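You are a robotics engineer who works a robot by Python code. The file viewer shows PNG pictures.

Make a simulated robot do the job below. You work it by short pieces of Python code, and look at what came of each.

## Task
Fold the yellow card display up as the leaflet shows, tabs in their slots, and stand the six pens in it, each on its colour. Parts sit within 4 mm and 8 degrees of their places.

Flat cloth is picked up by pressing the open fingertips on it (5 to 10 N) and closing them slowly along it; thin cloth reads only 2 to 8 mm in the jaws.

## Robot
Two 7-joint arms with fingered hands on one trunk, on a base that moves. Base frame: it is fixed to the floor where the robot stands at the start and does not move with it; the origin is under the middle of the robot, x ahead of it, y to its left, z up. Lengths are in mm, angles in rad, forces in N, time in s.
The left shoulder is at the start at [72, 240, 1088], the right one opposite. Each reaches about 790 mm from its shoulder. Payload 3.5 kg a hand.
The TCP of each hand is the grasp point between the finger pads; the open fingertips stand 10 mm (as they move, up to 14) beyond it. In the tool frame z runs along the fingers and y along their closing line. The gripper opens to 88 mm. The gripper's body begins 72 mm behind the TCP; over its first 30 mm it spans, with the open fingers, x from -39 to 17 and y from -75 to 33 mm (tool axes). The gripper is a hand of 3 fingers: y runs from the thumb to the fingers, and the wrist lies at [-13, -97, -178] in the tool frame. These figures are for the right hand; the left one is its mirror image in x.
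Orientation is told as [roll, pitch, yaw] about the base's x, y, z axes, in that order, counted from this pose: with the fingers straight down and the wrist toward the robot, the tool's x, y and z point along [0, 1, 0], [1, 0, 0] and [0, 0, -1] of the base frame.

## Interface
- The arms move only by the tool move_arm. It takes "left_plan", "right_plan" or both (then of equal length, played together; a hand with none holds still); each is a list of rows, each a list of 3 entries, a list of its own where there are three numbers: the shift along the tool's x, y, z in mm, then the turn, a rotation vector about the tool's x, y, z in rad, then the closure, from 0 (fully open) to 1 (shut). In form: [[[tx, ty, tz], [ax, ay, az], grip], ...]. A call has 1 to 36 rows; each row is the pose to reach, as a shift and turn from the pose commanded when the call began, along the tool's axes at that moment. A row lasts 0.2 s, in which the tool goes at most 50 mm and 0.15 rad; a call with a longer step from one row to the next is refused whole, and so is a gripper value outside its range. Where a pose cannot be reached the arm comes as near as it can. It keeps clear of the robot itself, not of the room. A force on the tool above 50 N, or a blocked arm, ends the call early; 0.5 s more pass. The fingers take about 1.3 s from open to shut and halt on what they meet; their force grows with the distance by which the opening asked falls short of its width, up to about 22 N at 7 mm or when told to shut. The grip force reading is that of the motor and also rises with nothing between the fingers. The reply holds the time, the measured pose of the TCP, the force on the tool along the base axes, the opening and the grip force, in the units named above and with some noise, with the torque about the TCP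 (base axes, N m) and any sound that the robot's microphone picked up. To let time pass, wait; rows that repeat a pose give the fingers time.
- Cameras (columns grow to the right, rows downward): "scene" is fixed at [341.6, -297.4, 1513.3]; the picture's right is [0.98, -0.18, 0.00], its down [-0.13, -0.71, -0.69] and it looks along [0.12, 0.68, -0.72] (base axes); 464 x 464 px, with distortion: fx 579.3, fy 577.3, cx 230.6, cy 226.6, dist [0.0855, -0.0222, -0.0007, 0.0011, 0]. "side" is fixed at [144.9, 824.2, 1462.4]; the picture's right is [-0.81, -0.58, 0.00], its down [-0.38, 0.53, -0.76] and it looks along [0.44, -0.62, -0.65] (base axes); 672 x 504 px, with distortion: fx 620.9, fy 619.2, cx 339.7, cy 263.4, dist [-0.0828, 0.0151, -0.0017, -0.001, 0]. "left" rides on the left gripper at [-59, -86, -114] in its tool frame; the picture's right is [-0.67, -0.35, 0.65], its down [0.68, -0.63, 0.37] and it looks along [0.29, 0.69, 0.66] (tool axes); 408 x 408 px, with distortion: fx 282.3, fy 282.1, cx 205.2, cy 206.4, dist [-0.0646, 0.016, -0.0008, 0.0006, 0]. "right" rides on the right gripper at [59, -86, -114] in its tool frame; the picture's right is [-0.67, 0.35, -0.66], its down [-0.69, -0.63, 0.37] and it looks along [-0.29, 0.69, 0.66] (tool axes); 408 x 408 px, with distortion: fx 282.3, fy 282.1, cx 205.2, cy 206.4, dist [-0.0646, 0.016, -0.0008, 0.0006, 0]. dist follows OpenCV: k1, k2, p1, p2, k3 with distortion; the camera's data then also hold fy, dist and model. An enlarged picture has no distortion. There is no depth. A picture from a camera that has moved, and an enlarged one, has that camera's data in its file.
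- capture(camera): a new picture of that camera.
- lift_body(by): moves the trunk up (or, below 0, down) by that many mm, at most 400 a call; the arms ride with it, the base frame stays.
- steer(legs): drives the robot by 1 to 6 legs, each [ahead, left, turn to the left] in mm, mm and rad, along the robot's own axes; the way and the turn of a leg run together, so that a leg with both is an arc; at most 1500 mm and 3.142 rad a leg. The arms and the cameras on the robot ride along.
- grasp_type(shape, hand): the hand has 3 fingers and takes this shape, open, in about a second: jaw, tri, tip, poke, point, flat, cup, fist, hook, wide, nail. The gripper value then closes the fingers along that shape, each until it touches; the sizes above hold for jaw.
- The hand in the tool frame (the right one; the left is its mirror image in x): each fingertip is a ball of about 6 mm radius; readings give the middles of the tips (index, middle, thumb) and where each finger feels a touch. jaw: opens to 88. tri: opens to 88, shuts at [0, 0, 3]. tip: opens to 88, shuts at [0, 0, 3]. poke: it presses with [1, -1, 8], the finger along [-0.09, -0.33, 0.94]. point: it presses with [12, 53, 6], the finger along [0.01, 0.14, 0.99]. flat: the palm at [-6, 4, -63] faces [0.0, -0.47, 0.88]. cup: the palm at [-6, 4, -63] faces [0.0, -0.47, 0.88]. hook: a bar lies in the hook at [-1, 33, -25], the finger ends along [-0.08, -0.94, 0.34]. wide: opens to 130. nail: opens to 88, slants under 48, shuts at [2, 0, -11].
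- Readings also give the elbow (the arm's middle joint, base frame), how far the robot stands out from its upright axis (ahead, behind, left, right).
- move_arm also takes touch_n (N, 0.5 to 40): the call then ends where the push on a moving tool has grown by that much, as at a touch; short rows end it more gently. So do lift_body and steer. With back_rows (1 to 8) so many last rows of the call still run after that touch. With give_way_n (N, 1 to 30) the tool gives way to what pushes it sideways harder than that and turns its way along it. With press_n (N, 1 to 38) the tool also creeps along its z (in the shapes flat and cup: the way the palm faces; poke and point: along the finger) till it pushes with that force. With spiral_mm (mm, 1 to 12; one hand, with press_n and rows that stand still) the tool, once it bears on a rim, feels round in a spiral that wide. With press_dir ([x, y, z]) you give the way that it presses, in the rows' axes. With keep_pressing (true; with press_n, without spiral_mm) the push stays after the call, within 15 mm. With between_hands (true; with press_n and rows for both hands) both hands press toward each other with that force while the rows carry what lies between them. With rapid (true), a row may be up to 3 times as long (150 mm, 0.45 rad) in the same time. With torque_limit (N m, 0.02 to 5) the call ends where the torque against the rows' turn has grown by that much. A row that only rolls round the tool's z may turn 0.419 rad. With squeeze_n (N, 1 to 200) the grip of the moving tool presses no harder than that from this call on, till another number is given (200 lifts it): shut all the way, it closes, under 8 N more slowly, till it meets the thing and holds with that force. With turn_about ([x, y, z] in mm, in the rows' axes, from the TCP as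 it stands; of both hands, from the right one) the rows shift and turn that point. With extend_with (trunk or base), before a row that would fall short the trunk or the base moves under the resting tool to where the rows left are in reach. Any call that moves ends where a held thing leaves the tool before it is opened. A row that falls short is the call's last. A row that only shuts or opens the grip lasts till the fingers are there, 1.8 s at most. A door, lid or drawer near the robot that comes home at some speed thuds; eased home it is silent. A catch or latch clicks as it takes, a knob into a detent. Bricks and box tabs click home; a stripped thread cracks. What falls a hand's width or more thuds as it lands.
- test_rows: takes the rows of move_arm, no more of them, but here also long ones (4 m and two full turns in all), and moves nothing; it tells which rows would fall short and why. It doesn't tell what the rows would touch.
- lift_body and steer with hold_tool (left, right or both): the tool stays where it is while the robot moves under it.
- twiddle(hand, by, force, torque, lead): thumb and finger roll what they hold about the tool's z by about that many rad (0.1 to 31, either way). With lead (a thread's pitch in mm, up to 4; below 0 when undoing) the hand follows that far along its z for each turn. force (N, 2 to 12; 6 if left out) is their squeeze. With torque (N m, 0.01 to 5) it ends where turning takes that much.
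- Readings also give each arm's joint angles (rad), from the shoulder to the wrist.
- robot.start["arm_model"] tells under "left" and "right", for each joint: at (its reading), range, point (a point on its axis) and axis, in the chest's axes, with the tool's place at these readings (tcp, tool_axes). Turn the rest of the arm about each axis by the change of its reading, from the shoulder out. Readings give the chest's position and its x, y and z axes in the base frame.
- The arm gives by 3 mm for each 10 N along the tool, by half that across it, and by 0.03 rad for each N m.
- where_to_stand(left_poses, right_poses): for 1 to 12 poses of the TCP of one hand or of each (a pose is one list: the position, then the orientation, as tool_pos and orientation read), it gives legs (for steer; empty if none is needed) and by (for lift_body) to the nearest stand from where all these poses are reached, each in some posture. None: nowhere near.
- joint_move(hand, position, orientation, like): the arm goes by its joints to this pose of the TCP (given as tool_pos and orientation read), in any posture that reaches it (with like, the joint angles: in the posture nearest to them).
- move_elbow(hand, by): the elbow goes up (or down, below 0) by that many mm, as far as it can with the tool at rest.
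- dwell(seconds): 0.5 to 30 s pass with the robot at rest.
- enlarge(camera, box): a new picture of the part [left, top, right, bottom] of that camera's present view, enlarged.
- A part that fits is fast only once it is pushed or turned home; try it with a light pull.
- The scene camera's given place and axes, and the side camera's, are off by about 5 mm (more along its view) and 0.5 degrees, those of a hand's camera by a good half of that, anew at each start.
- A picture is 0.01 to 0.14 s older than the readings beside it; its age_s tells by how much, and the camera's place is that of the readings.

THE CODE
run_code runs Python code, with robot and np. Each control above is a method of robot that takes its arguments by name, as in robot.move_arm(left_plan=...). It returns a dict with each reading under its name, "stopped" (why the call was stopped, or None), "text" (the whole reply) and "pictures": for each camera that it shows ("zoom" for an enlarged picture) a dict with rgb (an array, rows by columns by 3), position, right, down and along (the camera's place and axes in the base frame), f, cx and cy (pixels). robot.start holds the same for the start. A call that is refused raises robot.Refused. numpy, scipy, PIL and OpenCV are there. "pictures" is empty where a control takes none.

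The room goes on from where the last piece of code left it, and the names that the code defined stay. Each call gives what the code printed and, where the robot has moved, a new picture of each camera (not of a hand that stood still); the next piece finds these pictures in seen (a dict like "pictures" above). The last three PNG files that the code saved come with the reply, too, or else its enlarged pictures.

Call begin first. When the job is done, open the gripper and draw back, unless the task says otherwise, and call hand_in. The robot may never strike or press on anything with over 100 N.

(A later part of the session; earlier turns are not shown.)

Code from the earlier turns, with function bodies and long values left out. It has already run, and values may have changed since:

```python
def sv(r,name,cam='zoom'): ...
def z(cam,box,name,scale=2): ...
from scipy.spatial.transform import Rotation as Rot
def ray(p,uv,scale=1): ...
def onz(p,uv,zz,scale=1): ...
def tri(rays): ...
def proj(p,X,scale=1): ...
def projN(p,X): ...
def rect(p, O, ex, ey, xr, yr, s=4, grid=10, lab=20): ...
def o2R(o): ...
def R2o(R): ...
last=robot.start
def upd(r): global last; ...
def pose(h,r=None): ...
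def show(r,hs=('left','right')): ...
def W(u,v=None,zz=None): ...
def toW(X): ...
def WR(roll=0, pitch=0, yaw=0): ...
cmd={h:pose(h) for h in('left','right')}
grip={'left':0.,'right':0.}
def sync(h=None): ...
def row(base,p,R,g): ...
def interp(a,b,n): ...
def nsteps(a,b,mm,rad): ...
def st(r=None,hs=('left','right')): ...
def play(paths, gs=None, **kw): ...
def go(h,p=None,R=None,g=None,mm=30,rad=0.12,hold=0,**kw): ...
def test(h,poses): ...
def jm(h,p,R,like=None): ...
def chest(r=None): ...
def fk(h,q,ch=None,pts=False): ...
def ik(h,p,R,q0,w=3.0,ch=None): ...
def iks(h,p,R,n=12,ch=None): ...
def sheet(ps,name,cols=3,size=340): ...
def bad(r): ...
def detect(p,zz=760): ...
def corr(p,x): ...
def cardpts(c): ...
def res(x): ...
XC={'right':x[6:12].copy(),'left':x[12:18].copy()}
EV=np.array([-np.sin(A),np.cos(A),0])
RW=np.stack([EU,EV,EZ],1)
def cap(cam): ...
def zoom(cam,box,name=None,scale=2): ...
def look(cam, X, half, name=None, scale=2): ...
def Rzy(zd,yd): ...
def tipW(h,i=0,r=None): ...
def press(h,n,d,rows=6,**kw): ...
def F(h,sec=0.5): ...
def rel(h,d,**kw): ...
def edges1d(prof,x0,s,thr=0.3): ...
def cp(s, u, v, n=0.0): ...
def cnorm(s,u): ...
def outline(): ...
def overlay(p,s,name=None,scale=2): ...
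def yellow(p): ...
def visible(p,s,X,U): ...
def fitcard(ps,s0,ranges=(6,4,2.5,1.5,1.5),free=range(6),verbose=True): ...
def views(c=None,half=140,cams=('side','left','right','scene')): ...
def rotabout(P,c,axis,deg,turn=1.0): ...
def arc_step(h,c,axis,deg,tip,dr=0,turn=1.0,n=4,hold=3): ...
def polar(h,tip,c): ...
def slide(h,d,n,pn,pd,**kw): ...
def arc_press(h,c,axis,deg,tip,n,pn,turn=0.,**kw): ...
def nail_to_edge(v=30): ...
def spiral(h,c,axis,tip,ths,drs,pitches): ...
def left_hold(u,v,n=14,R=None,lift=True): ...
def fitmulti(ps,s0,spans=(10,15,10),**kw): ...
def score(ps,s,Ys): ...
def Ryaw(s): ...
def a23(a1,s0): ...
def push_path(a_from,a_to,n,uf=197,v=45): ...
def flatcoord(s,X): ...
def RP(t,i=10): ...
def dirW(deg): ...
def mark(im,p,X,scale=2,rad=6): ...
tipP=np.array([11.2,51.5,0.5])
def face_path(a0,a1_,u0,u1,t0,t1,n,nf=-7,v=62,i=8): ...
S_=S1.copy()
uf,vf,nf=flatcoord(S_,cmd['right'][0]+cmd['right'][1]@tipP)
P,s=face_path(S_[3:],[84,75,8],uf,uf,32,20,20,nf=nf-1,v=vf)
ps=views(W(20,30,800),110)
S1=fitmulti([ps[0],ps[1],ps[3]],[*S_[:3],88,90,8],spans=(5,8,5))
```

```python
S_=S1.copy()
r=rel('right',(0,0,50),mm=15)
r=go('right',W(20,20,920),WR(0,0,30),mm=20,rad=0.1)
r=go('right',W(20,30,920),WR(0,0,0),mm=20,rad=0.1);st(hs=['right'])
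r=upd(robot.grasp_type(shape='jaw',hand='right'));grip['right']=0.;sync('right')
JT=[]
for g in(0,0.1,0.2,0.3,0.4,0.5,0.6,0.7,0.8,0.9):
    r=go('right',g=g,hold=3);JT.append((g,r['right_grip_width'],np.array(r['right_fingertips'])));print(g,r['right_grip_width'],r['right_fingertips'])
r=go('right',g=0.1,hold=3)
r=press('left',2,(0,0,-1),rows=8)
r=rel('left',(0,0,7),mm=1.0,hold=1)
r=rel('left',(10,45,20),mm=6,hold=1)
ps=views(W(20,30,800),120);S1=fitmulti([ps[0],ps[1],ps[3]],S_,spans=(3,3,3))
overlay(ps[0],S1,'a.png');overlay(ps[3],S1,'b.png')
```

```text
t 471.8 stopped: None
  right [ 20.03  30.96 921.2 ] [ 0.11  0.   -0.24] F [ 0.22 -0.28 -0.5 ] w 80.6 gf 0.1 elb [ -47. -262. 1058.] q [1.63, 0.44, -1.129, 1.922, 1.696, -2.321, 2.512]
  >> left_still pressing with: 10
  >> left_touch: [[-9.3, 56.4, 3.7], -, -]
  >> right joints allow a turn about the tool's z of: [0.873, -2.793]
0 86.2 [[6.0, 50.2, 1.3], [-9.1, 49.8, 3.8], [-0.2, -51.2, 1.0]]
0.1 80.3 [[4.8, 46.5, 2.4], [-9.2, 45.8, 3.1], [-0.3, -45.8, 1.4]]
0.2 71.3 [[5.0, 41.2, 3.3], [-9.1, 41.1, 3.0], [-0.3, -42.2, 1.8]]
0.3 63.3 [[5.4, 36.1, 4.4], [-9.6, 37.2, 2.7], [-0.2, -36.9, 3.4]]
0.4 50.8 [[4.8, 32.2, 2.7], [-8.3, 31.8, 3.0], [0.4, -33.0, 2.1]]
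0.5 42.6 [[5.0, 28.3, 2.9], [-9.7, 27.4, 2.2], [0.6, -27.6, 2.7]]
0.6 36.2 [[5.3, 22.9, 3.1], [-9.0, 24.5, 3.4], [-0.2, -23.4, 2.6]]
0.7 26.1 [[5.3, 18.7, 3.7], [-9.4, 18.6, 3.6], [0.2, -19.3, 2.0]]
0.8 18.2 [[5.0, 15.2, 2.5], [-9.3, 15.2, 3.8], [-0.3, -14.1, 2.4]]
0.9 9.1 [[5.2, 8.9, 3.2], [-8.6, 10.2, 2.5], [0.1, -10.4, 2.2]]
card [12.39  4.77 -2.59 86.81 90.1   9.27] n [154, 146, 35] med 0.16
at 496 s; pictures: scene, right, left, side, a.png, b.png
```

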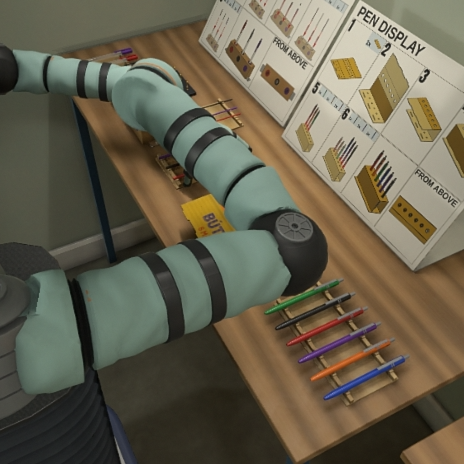

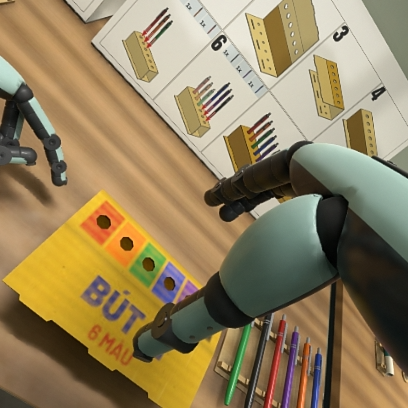

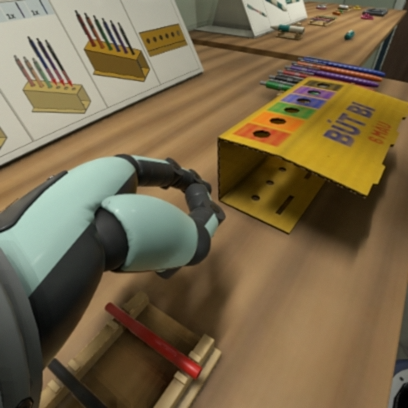

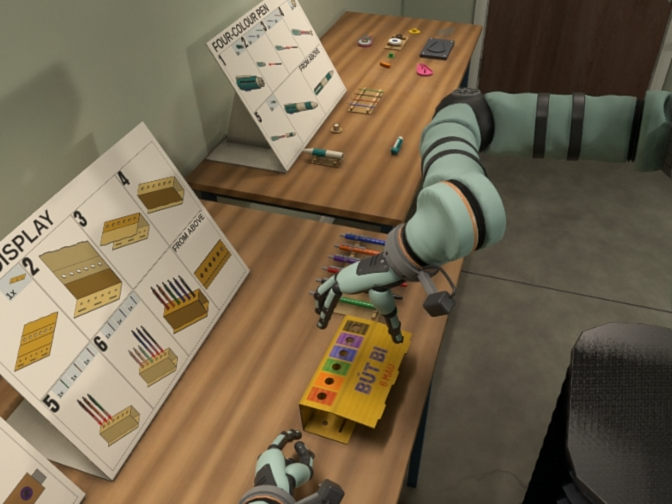

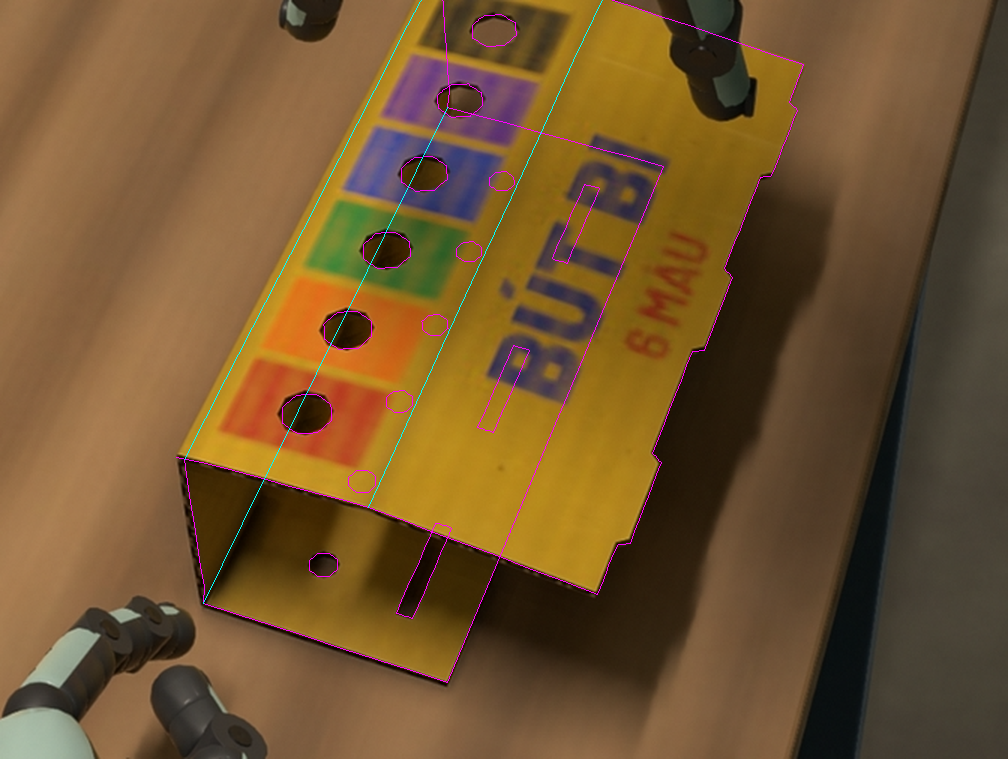

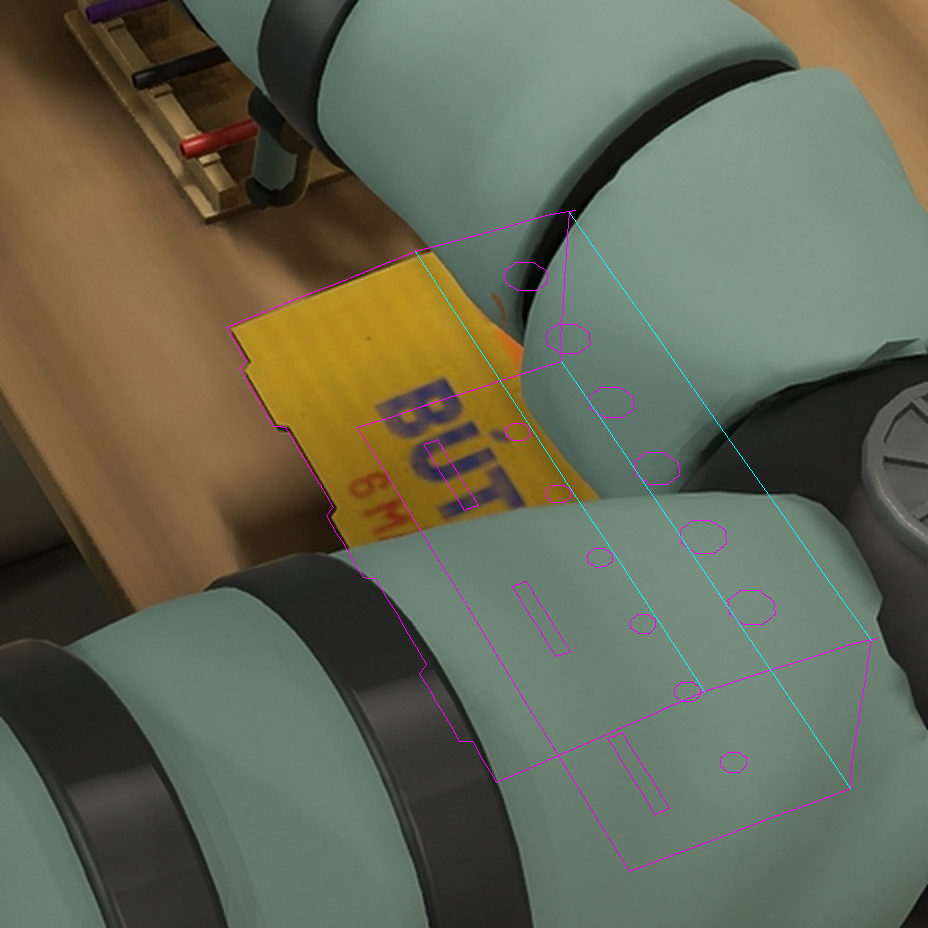

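```python
S_=S1.copy()
p0=corr(robot.start['pictures']['scene'],XC['scene'])
f=lambda x,y:(30+x/928*270,y/928*270)
for nm,uv in dict(b1=(385,490),b2=(462,470),rack_nr=(503,645),rack_fr=(596,614),rack_nl=(430,540),rack2=(607,465),rack2f=(740,430)).items(): print(nm,toW(onz(p0,f(*uv),760.3)))
B=onz(p0,f(385,490),760.3)
print([ (h,projN(p0,B+[0,0,h]).round(1)) for h in(40,50,60,70)],f(375,420))
tpL=np.array([-10.9,53.6,1.])
for o in((-72,0,-10),(-68,0,-8),(-68,10,-8)):
    R=Ryaw(S_)@WR(*o);X=cp(S_,32,72)[0]+[0,0,45];q,e=ik('left',X-R@tpL,R,np.array(last['left_joint angles']));P=fk('left',q,pts=True)[2];print(o,q,e,toW(P[3]),toW(P[4]),toW(P[5]),toW(P[6]),'thumb',toW(X+R@(np.array([-15.5,28,-23])-tpL)))
```

```text
b1 [  9.81 357.88 760.3 ]
b2 [ 59.86 354.69 760.3 ]
rack_nr [ 15.49 193.84 760.3 ]
rack_fr [ 73.99 193.37 760.3 ]
rack_nl [ 15.42 300.14 760.3 ]
rack2 [142.26 317.48 760.3 ]
rack2f [233.69 310.91 760.3 ]
[(40, array([139.9, 127. ])), (50, array([139.3, 123. ])), (60, array([138.8, 119. ])), (70, array([138.2, 114.9]))] (139.10560344827587, 122.19827586206897)
(-72, 0, -10) [ 0.36  0.94 -0.55  1.9   2.2  -0.52  0.21] 0.0006629044153786256 [-292.43  443.49  889.03] [-209.94  403.87  860.11] [-60.68 281.19 839.06] [-37.48 233.19 825.49] thumb [ 27.28 101.72 818.04]
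(-68, 0, -8) [ 0.41  1.04 -0.65  1.96  2.04 -0.36  0.32] 0.0014469612036064167 [-281.36  457.42  912.45] [-203.43  411.14  880.9 ] [-68.3  274.61 851.35] [-43.24 228.48 834.9 ] thumb [ 26.21 100.13 819.51]
(-68, 10, -8) [ 0.52  1.12 -0.72  2.    1.89 -0.42  0.72] 0.003177574345289911 [-261.56  466.25  938.53] [-185.25  416.57  908.24] [-58.35 272.76 876.81] [-36.6  227.24 854.86] thumb [ 28.86  99.64 823.75]
at 496 s; pictures: none, as the robot has not moved
```

```python
RM=Ryaw(S_)@WR(-68,5,-8)
def cardW(s,u,v,h): return cp([*s[:3],0,0,0],u,v)[0]+[0,0,h]   # card frame, h above the base's mid plane
r=go('left',cardW(S_,31,120,38)-RM@tpL,RM,mm=10,rad=0.08)
r=go('left',cardW(S_,31,70,38)-RM@tpL,RM,mm=8,hold=2);st(hs=['left']);print(tipW('left'),toW(cardW(S_,31,70,38)))
def jawpose(s,Tf,Tt):
    d=Tf-Tt;L=np.linalg.norm(d);y=d/L;xx=Ryaw(s)@EV;xx=xx-y*(xx@y);xx/=np.linalg.norm(xx);R=np.stack([xx,y,np.cross(xx,y)],1)
    g=(50.3-L/2)/44.5
    return ((Tf+Tt)/2-R@np.array([0,0,3.]),R),float(np.clip(g,0,1))
VJ=63
Tf=cp(S_,123.5,VJ,-7.3)[0];Tt=cp(S_,205,VJ,-8.3)[0]
(pj,Rj),g=jawpose(S_,Tf,Tt);print(g,toW(pj))
r=go('right',pj+[0,0,14],Rj,g=g,mm=15,hold=3);st(hs=['right'])
ps=views(W(30,50,810),100);S1=fitcard([ps[0],ps[1],ps[3]],S_)
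overlay(ps[0],S1,'a.png');overlay(ps[1],S1,'b.png');overlay(ps[2],S1,'c.png')
```

```text
t 499.9 stopped: None
  left [ -6.86  87.26 794.5 ] [-67.55   5.04 -10.5 ] F [-0.05 -0.1   0.35] w 80.6 gf 0.1 elb [-268.  465.  931.] q [0.489, 1.1, -0.747, 1.995, 1.922, -0.325, 0.527]
  >> left joints allow a turn about the tool's z of: [1.571, 0.0]
[ 43.9   73.79 799.85] [ 46.52  73.3  799.25]
0.2033567329348045 [ 34.25  66.85 827.47]
t 501.8 stopped: None
  right [ 34.    67.97 841.8 ] [ 0.06 -0.74 -2.54] F [ 0.5  -0.12  0.02] w 69.5 gf 0.1 elb [ -56. -229. 1004.] q [1.506, 0.274, -1.225, 1.716, 1.388, -2.178, 2.424]
  >> right joints allow a turn about the tool's z of: [0.349, -3.142]
card [14.17  4.78 -2.3  87.91 89.77  7.49] n [90, 94, 28] med 0.26
at 502 s; pictures: scene, right, left, side, a.png, b.png, c.png
```

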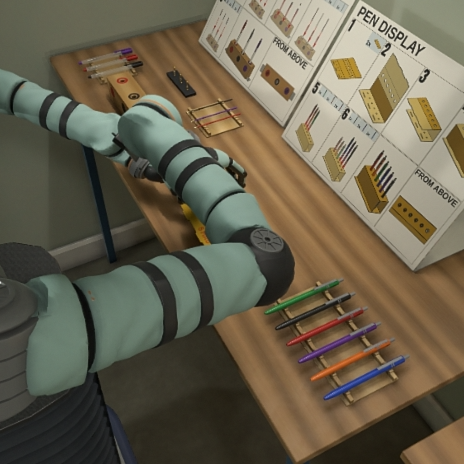

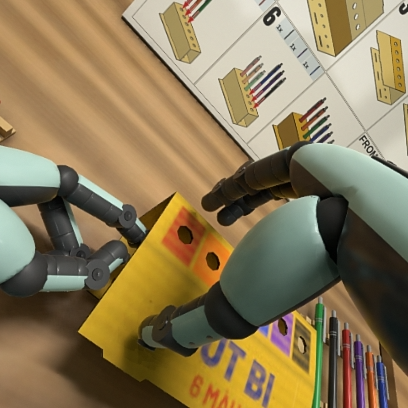

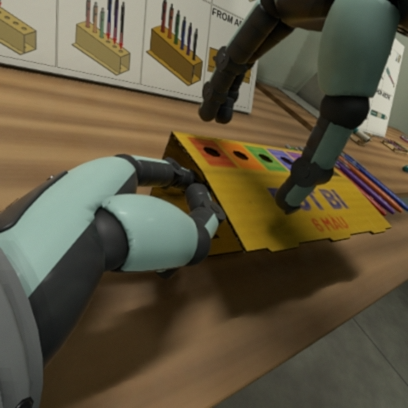

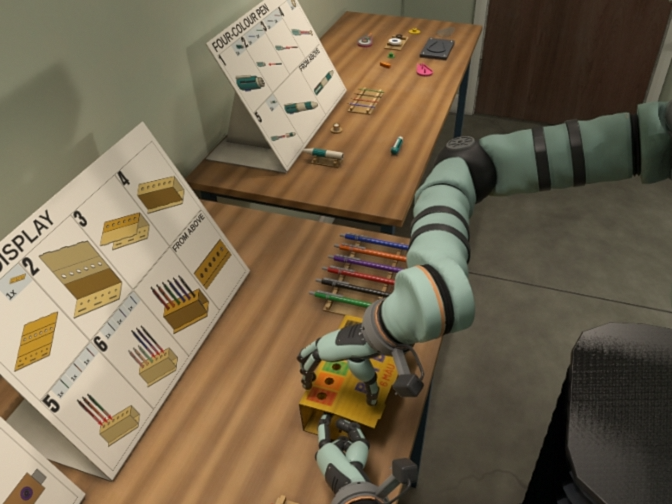

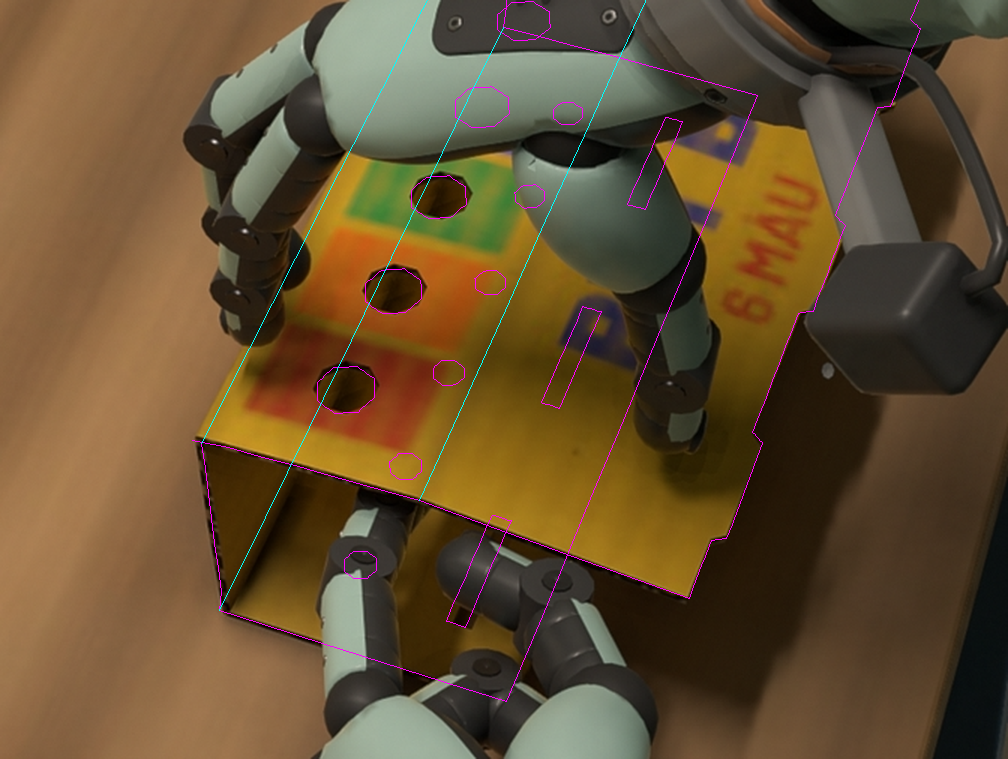

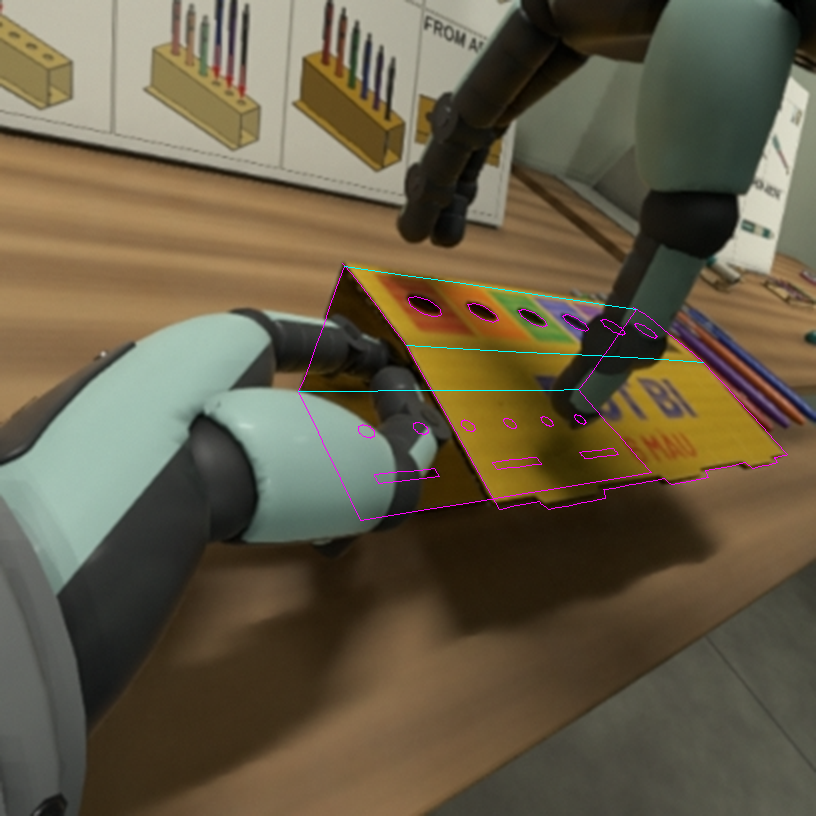

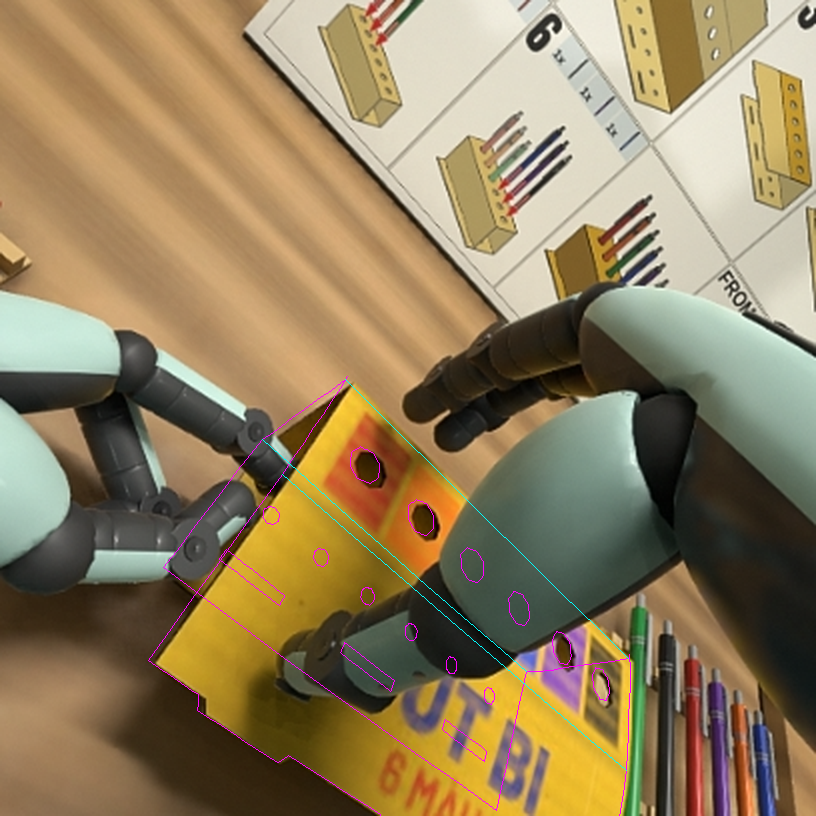

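```python
S_=S1.copy();S_[0]=13.2;S_[3:]=[87.3,90,8.5]
RM=Ryaw(S_)@WR(-68,5,-19)
r=go('left',cardW(S_,29,71,40)-RM@tpL,RM,mm=4,rad=0.05,hold=2)
Tf=cp(S_,124,VJ,-7.3)[0];Tt=cp(S_,205,VJ,-11)[0]
(pj,Rj),g=jawpose(S_,Tf,Tt)
r=go('right',pj+[0,0,4],Rj,mm=4,hold=2)
r=rel('right',(0,0,-8),mm=1,touch_n=2.5);st(hs=['right']);print(tipW('right',0),tipW('right',1),tipW('right',2))
r=rel('left',(0,0,7),mm=1,hold=3);st();print(tipW('left'))
ps=views(W(30,50,810),100);S1=fitcard([ps[0],ps[1],ps[2]],S_)
overlay(ps[0],S1,'a.png');overlay(ps[1],S1,'b.png');overlay(ps[2],S1,'c.png')
```

```text
t 505.7 stopped: stopped in row 5 (right hand): the force on the tool changed by as much as was asked; the commanded pose now lies on the row's line, as far along as the tool got
  right [ 33.68  67.96 829.1 ] [ 0.    1.09 -2.08] F [ 0.82  0.26 -1.3 ] w 68.9 gf 0.1 elb [ -60. -231.  997.] q [1.482, 0.274, -1.225, 1.698, 1.37, -2.135, 2.377]
  >> right joints allow a turn about the tool's z of: [0.698, -3.142]
  >> stopped in row 5 (right hand): the force on the tool changed by as much as was asked; the commanded pose now lies on the row's line, as far along as the tool got
[ 75.34  71.15 824.41] [ 74.75  56.97 825.51] [ -7.72  69.66 827.89]
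t 507.9 stopped: None
  left [ -3.2   98.37 803.2 ] [-67.9    5.39 -21.1 ] F [-0.19  0.03 -1.32] w 0.0 gf 0.0 elb [-259.  453.  921.] q [0.501, 1.03, -0.616, 1.864, 2.257, -0.702, 0.351]
  right [ 33.05  67.64 829.6 ] [ 0.    0.86 -1.96] F [0.19 0.07 2.59] w 69.2 gf 0.1 elb [ -60. -231.  997.] q [1.482, 0.276, -1.225, 1.702, 1.37, -2.138, 2.381]
  >> left_touch: [[-16.3, 50.9, -15.8], -, -]
  >> right_touch: [-, [-7.9, 41.8, 10.6], [0.2, -41.7, 7.8]]
  >> left joints allow a turn about the tool's z of: [1.222, -2.269]
[ 45.57  74.72 808.19]
card [11.56  4.22 -2.88 86.05 87.46  8.6 ] n [90, 106, 83] med 0.23
at 508 s; pictures: scene, right, left, side, a.png, b.png, c.png
```

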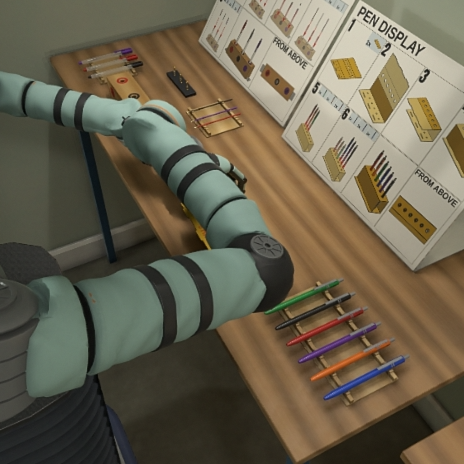

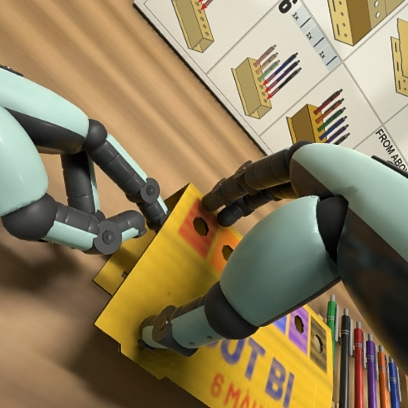

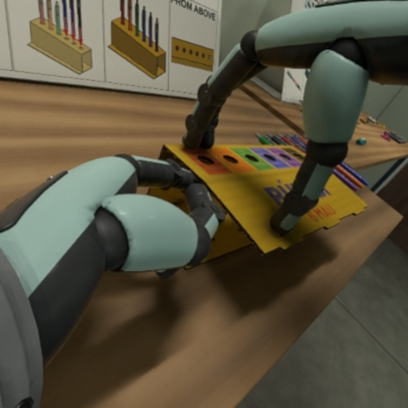

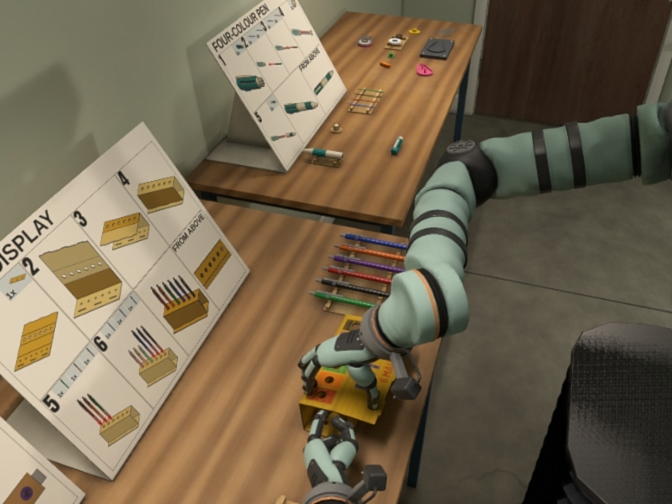

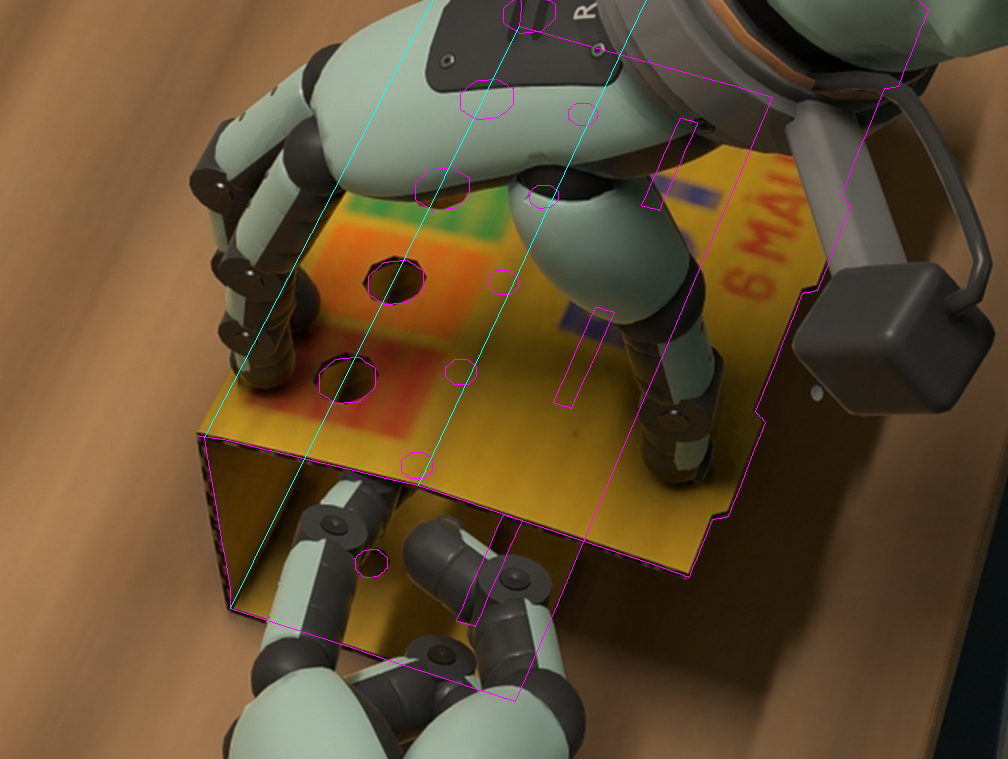

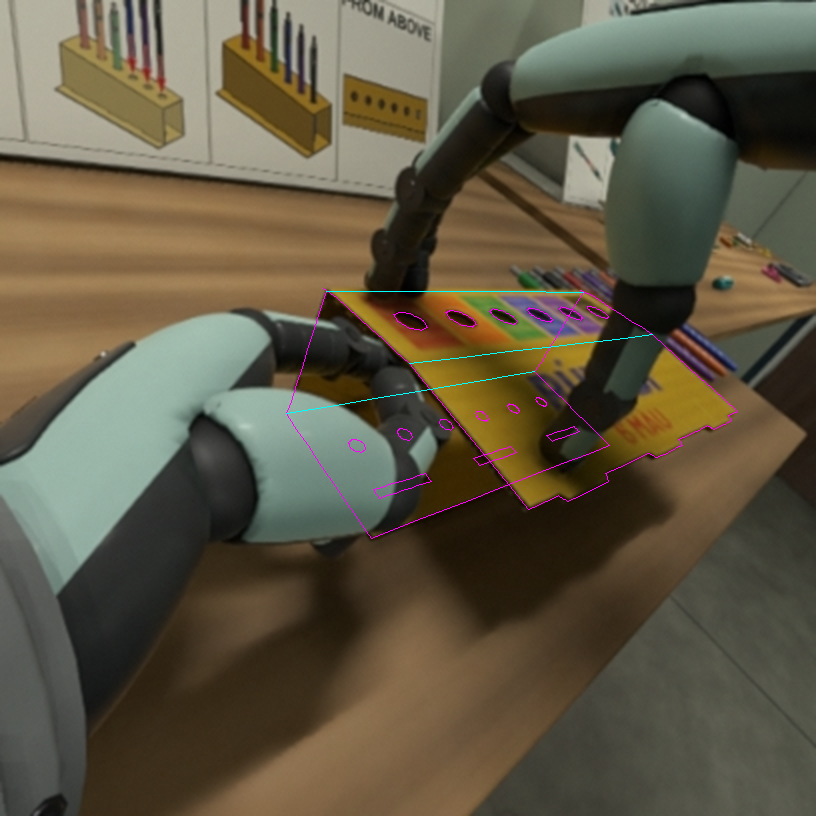

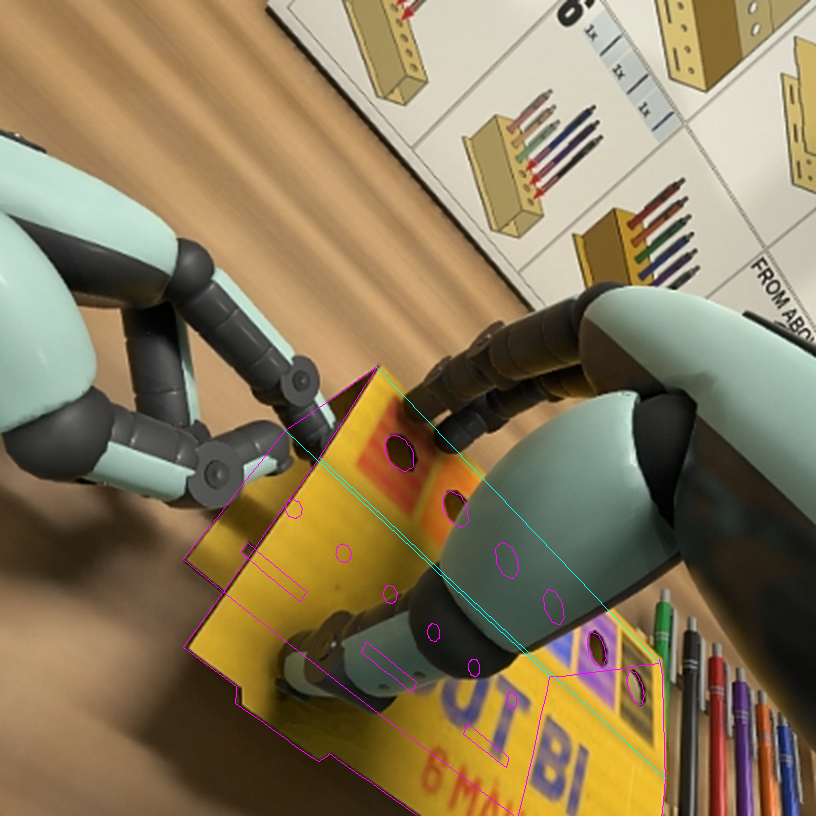

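```python
S_=S1.copy()
def jawtips():
    p,R=cmd['right'];hs=50.3-44.5*grip['right'];return p+R@np.array([0,hs,3.]),p+R@np.array([0,-hs,3.])
Tf,Tt=jawtips();cf,ct=flatcoord(S_,Tf),flatcoord(S_,Tt);print(cf,ct)
def fold3(a3a,a3b,uf0,uf1,ut0,ut1,nf0,nf1,nt0,nt1,n,dzl=0):
    P=[];G=[];PL=[]
    for t in np.linspace(0,1,n+1)[1:]:
        s=S_.copy();s[5]=a3a+(a3b-a3a)*t
        pr,g=jawpose(s,cp(s,uf0+(uf1-uf0)*t,cf[1],nf0+(nf1-nf0)*min(1,3*t))[0],cp(s,ut0+(ut1-ut0)*t,cf[1],nt0+(nt1-nt0)*min(1,3*t))[0]);P.append(pr);G.append(g)
        PL.append((cmd['left'][0]+[0,0,dzl*min(1,2*t)],cmd['left'][1]))
    return play({'right':P+[P[-1]]*3,'left':PL},{'right':G}),s
r,s=fold3(S_[5],55,cf[0],cf[0]+2.5,ct[0],ct[0]+1,cf[2],cf[2]+1.0,ct[2],-7.5,20,dzl=2)
st();print(grip,r['right_fingertips'])
ps=views(W(30,50,810),100);S1=fitcard([ps[0],ps[1],ps[2]],s,ranges=(10,6,4,2.5,1.5,1.5))
overlay(ps[0],S1,'a.png');overlay(ps[1],S1,'b.png');overlay(ps[2],S1,'c.png')
```

```text
[125.    65.35  -7.19] [206.5   64.2   -5.74]
t 512.6 stopped: None
  left [ -3.41  98.02 803.9 ] [-68.01   5.79 -20.99] F [ 1.39  0.87 -6.56] w 0.0 gf 0.0 elb [-259.  453.  921.] q [0.506, 1.037, -0.62, 1.868, 2.257, -0.7, 0.363]
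  right [ 34.46  68.45 817.6 ] [ -0.06 -21.94  -2.99] F [-1.91 -1.05  7.48] w 64.3 gf 0.0 elb [ -69. -220.  972.] q [1.436, 0.216, -1.429, 1.773, 1.035, -2.316, 2.648]
  >> left_touch: [[-16.2, 49.3, -14.6], -, -]
  >> right_touch: [[6.0, 36.5, 8.0], [-5.5, 41.1, 9.8], [1.0, -39.5, 7.7]]
  >> left joints allow a turn about the tool's z of: [1.222, -2.269]
  >> right joints allow a turn about the tool's z of: [0.698, -1.92]
{'left': 0.0, 'right': 0.2618653779347003} [[5.7, 37.9, 2.5], [-9.2, 40.0, 2.8], [-0.5, -40.2, 1.4]]
card [16.92  0.18 -0.41 86.97 93.84 39.98] n [58, 58, 42] med 0.44
at 513 s; pictures: scene, right, side, a.png, b.png, c.png
```

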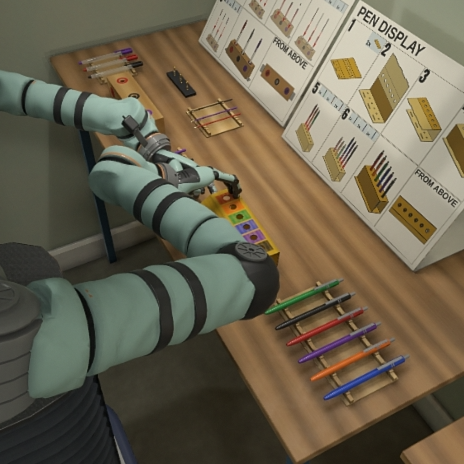

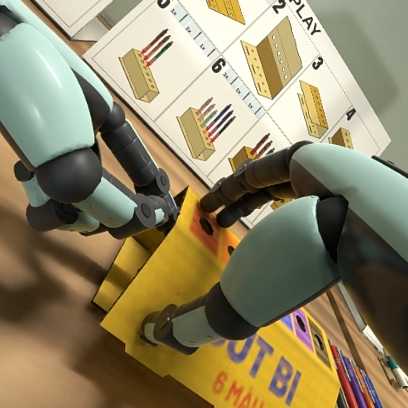

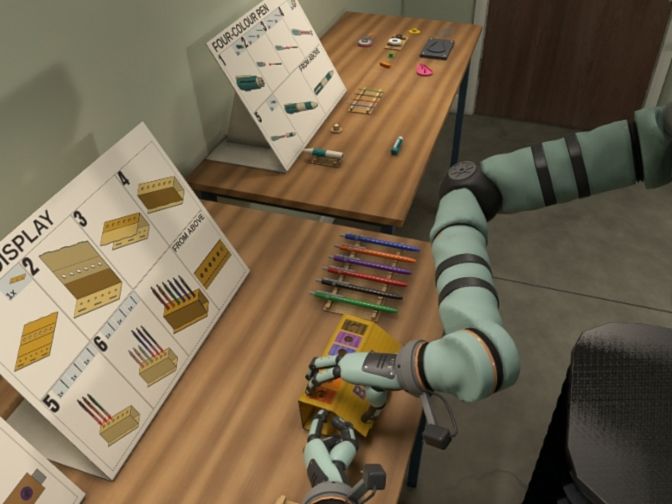

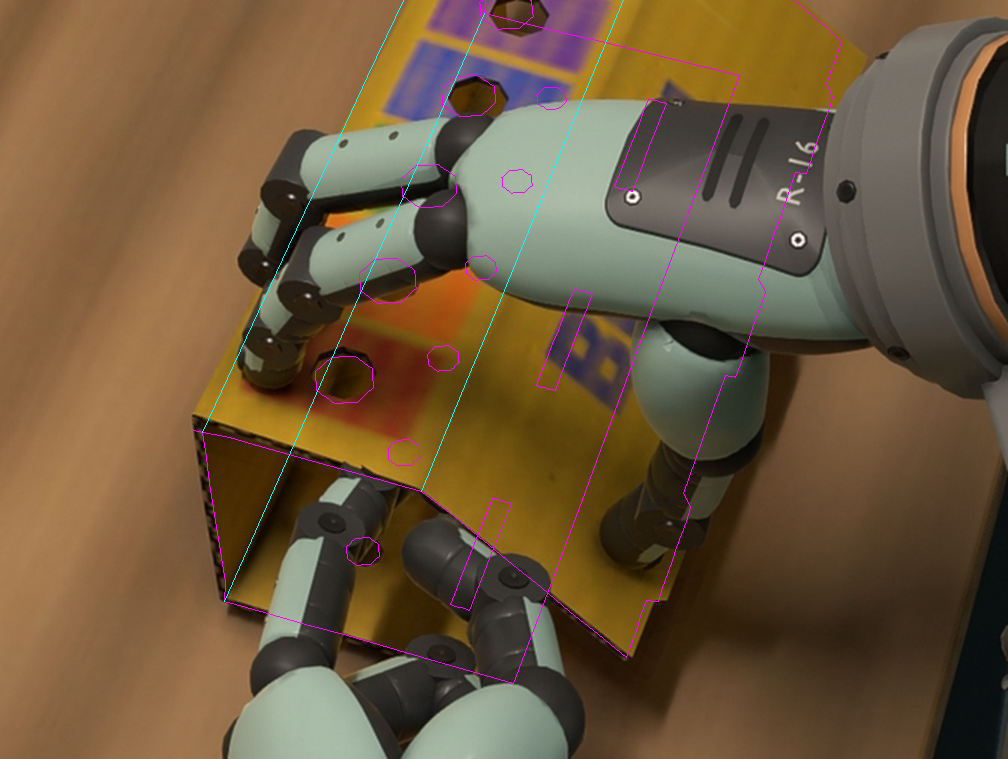

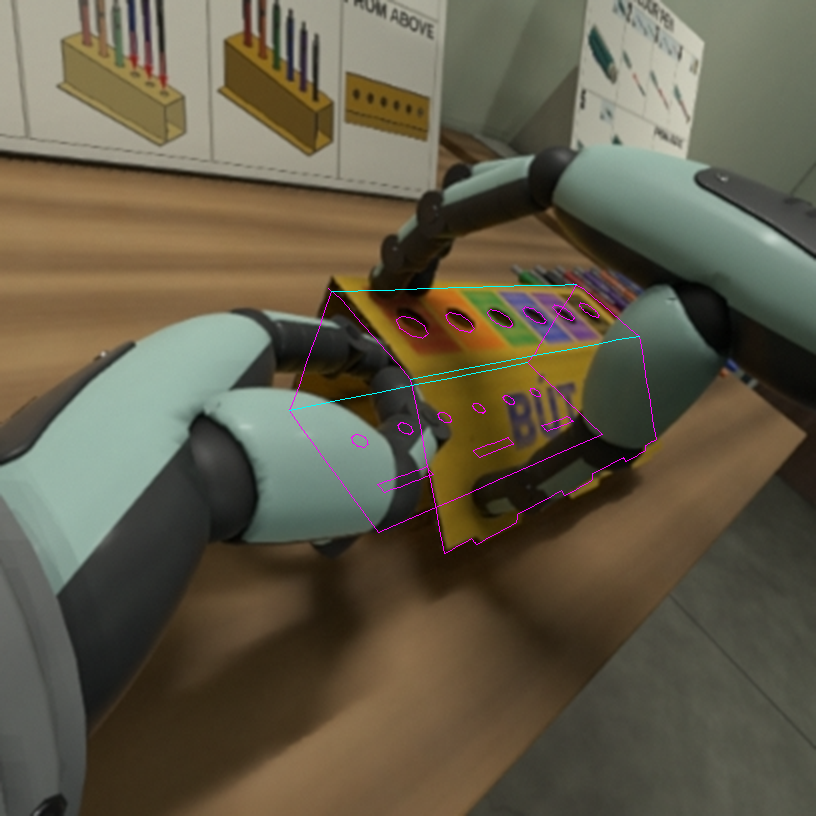

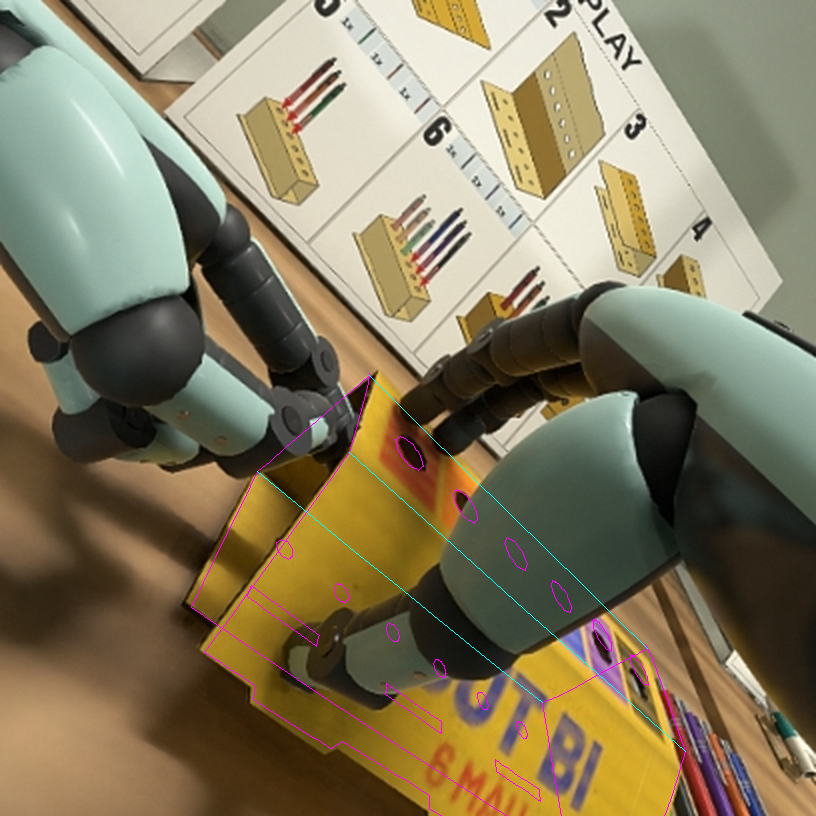

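```python
_cp0=cp
def cp(s,u,v,n=0.):
    P=_cp0(s,u,v,n)
    if len(s)>6:
        o=_cp0([s[0],s[1],s[2],0,0,0],0,0)[0];Ry=Ryaw(s)@RW
        Q=Ry@Rot.from_euler('xy',[s[7],s[8]],degrees=True).as_matrix()@Ry.T
        P=(P-o)@Q.T+o+[0,0,s[6]]
    return P
def fit9(ps,s,**kw):
    s=np.r_[s,np.zeros(9-len(s))];return fitcard(ps,s,free=range(9),ranges=kw.pop('ranges',(6,4,2.5,1.5,1.5)),**kw)
S9=fit9([ps[0],ps[1],ps[2]],[12,3,-2.9,87,92,42,1,1,0]);overlay(ps[0],S9,'c.png')
r,s=fold3(55,82,cf[0]+2.5,cf[0]+4,ct[0]+1,ct[0]+1,cf[2]+1.0,cf[2]+3.5,-7.5,-7.5,14,dzl=0)
st();print(grip,r['right_fingertips'])
ps=views(W(30,30,800),120);S9=fit9([ps[0],ps[1],ps[2]],S9+[0,0,0,0,0,27,0,0,0],ranges=(8,6,4,2.5,1.5,1.5))
overlay(ps[0],S9,'a.png');overlay(ps[2],S9,'b.png')
```

```text
card [14.04  3.79 -1.76 84.03 96.21 35.02 -0.52  1.2  -1.99] n [73, 61, 52] med 0.27
t 516.6 stopped: None
  left [ -3.51  97.74 804.3 ] [-67.9    5.56 -20.99] F [ 1.02  0.2  -3.77] w 0.0 gf 0.0 elb [-259.  453.  921.] q [0.504, 1.035, -0.618, 1.868, 2.257, -0.702, 0.36]
  right [ 41.53  67.55 807.2 ] [ -0.29 -35.47  -2.88] F [-1.15 -0.17  4.24] w 54.6 gf 0.1 elb [ -88. -216.  936.] q [1.307, 0.168, -1.482, 1.726, 0.703, -2.381, 2.639]
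  >> left_touch: [[-16.2, 50.9, -14.1], -, -]
  >> right_touch: [[4.9, 30.7, 6.3], [-9.5, 33.4, 8.8], [0.1, -32.2, 7.2]]
  >> left joints allow a turn about the tool's z of: [1.222, -2.269]
  >> right joints allow a turn about the tool's z of: [0.698, -2.094]
{'left': 0.0, 'right': 0.3819555092754956} [[5.1, 33.3, 3.6], [-8.7, 33.0, 2.6], [-0.6, -34.3, 2.5]]
card [14.48  0.59 -0.59 86.62 85.35 75.84 -2.85  0.87  2.52] n [86, 24, 96] med 0.29
at 517 s; pictures: scene, right, side, c.png, a.png, b.png
```

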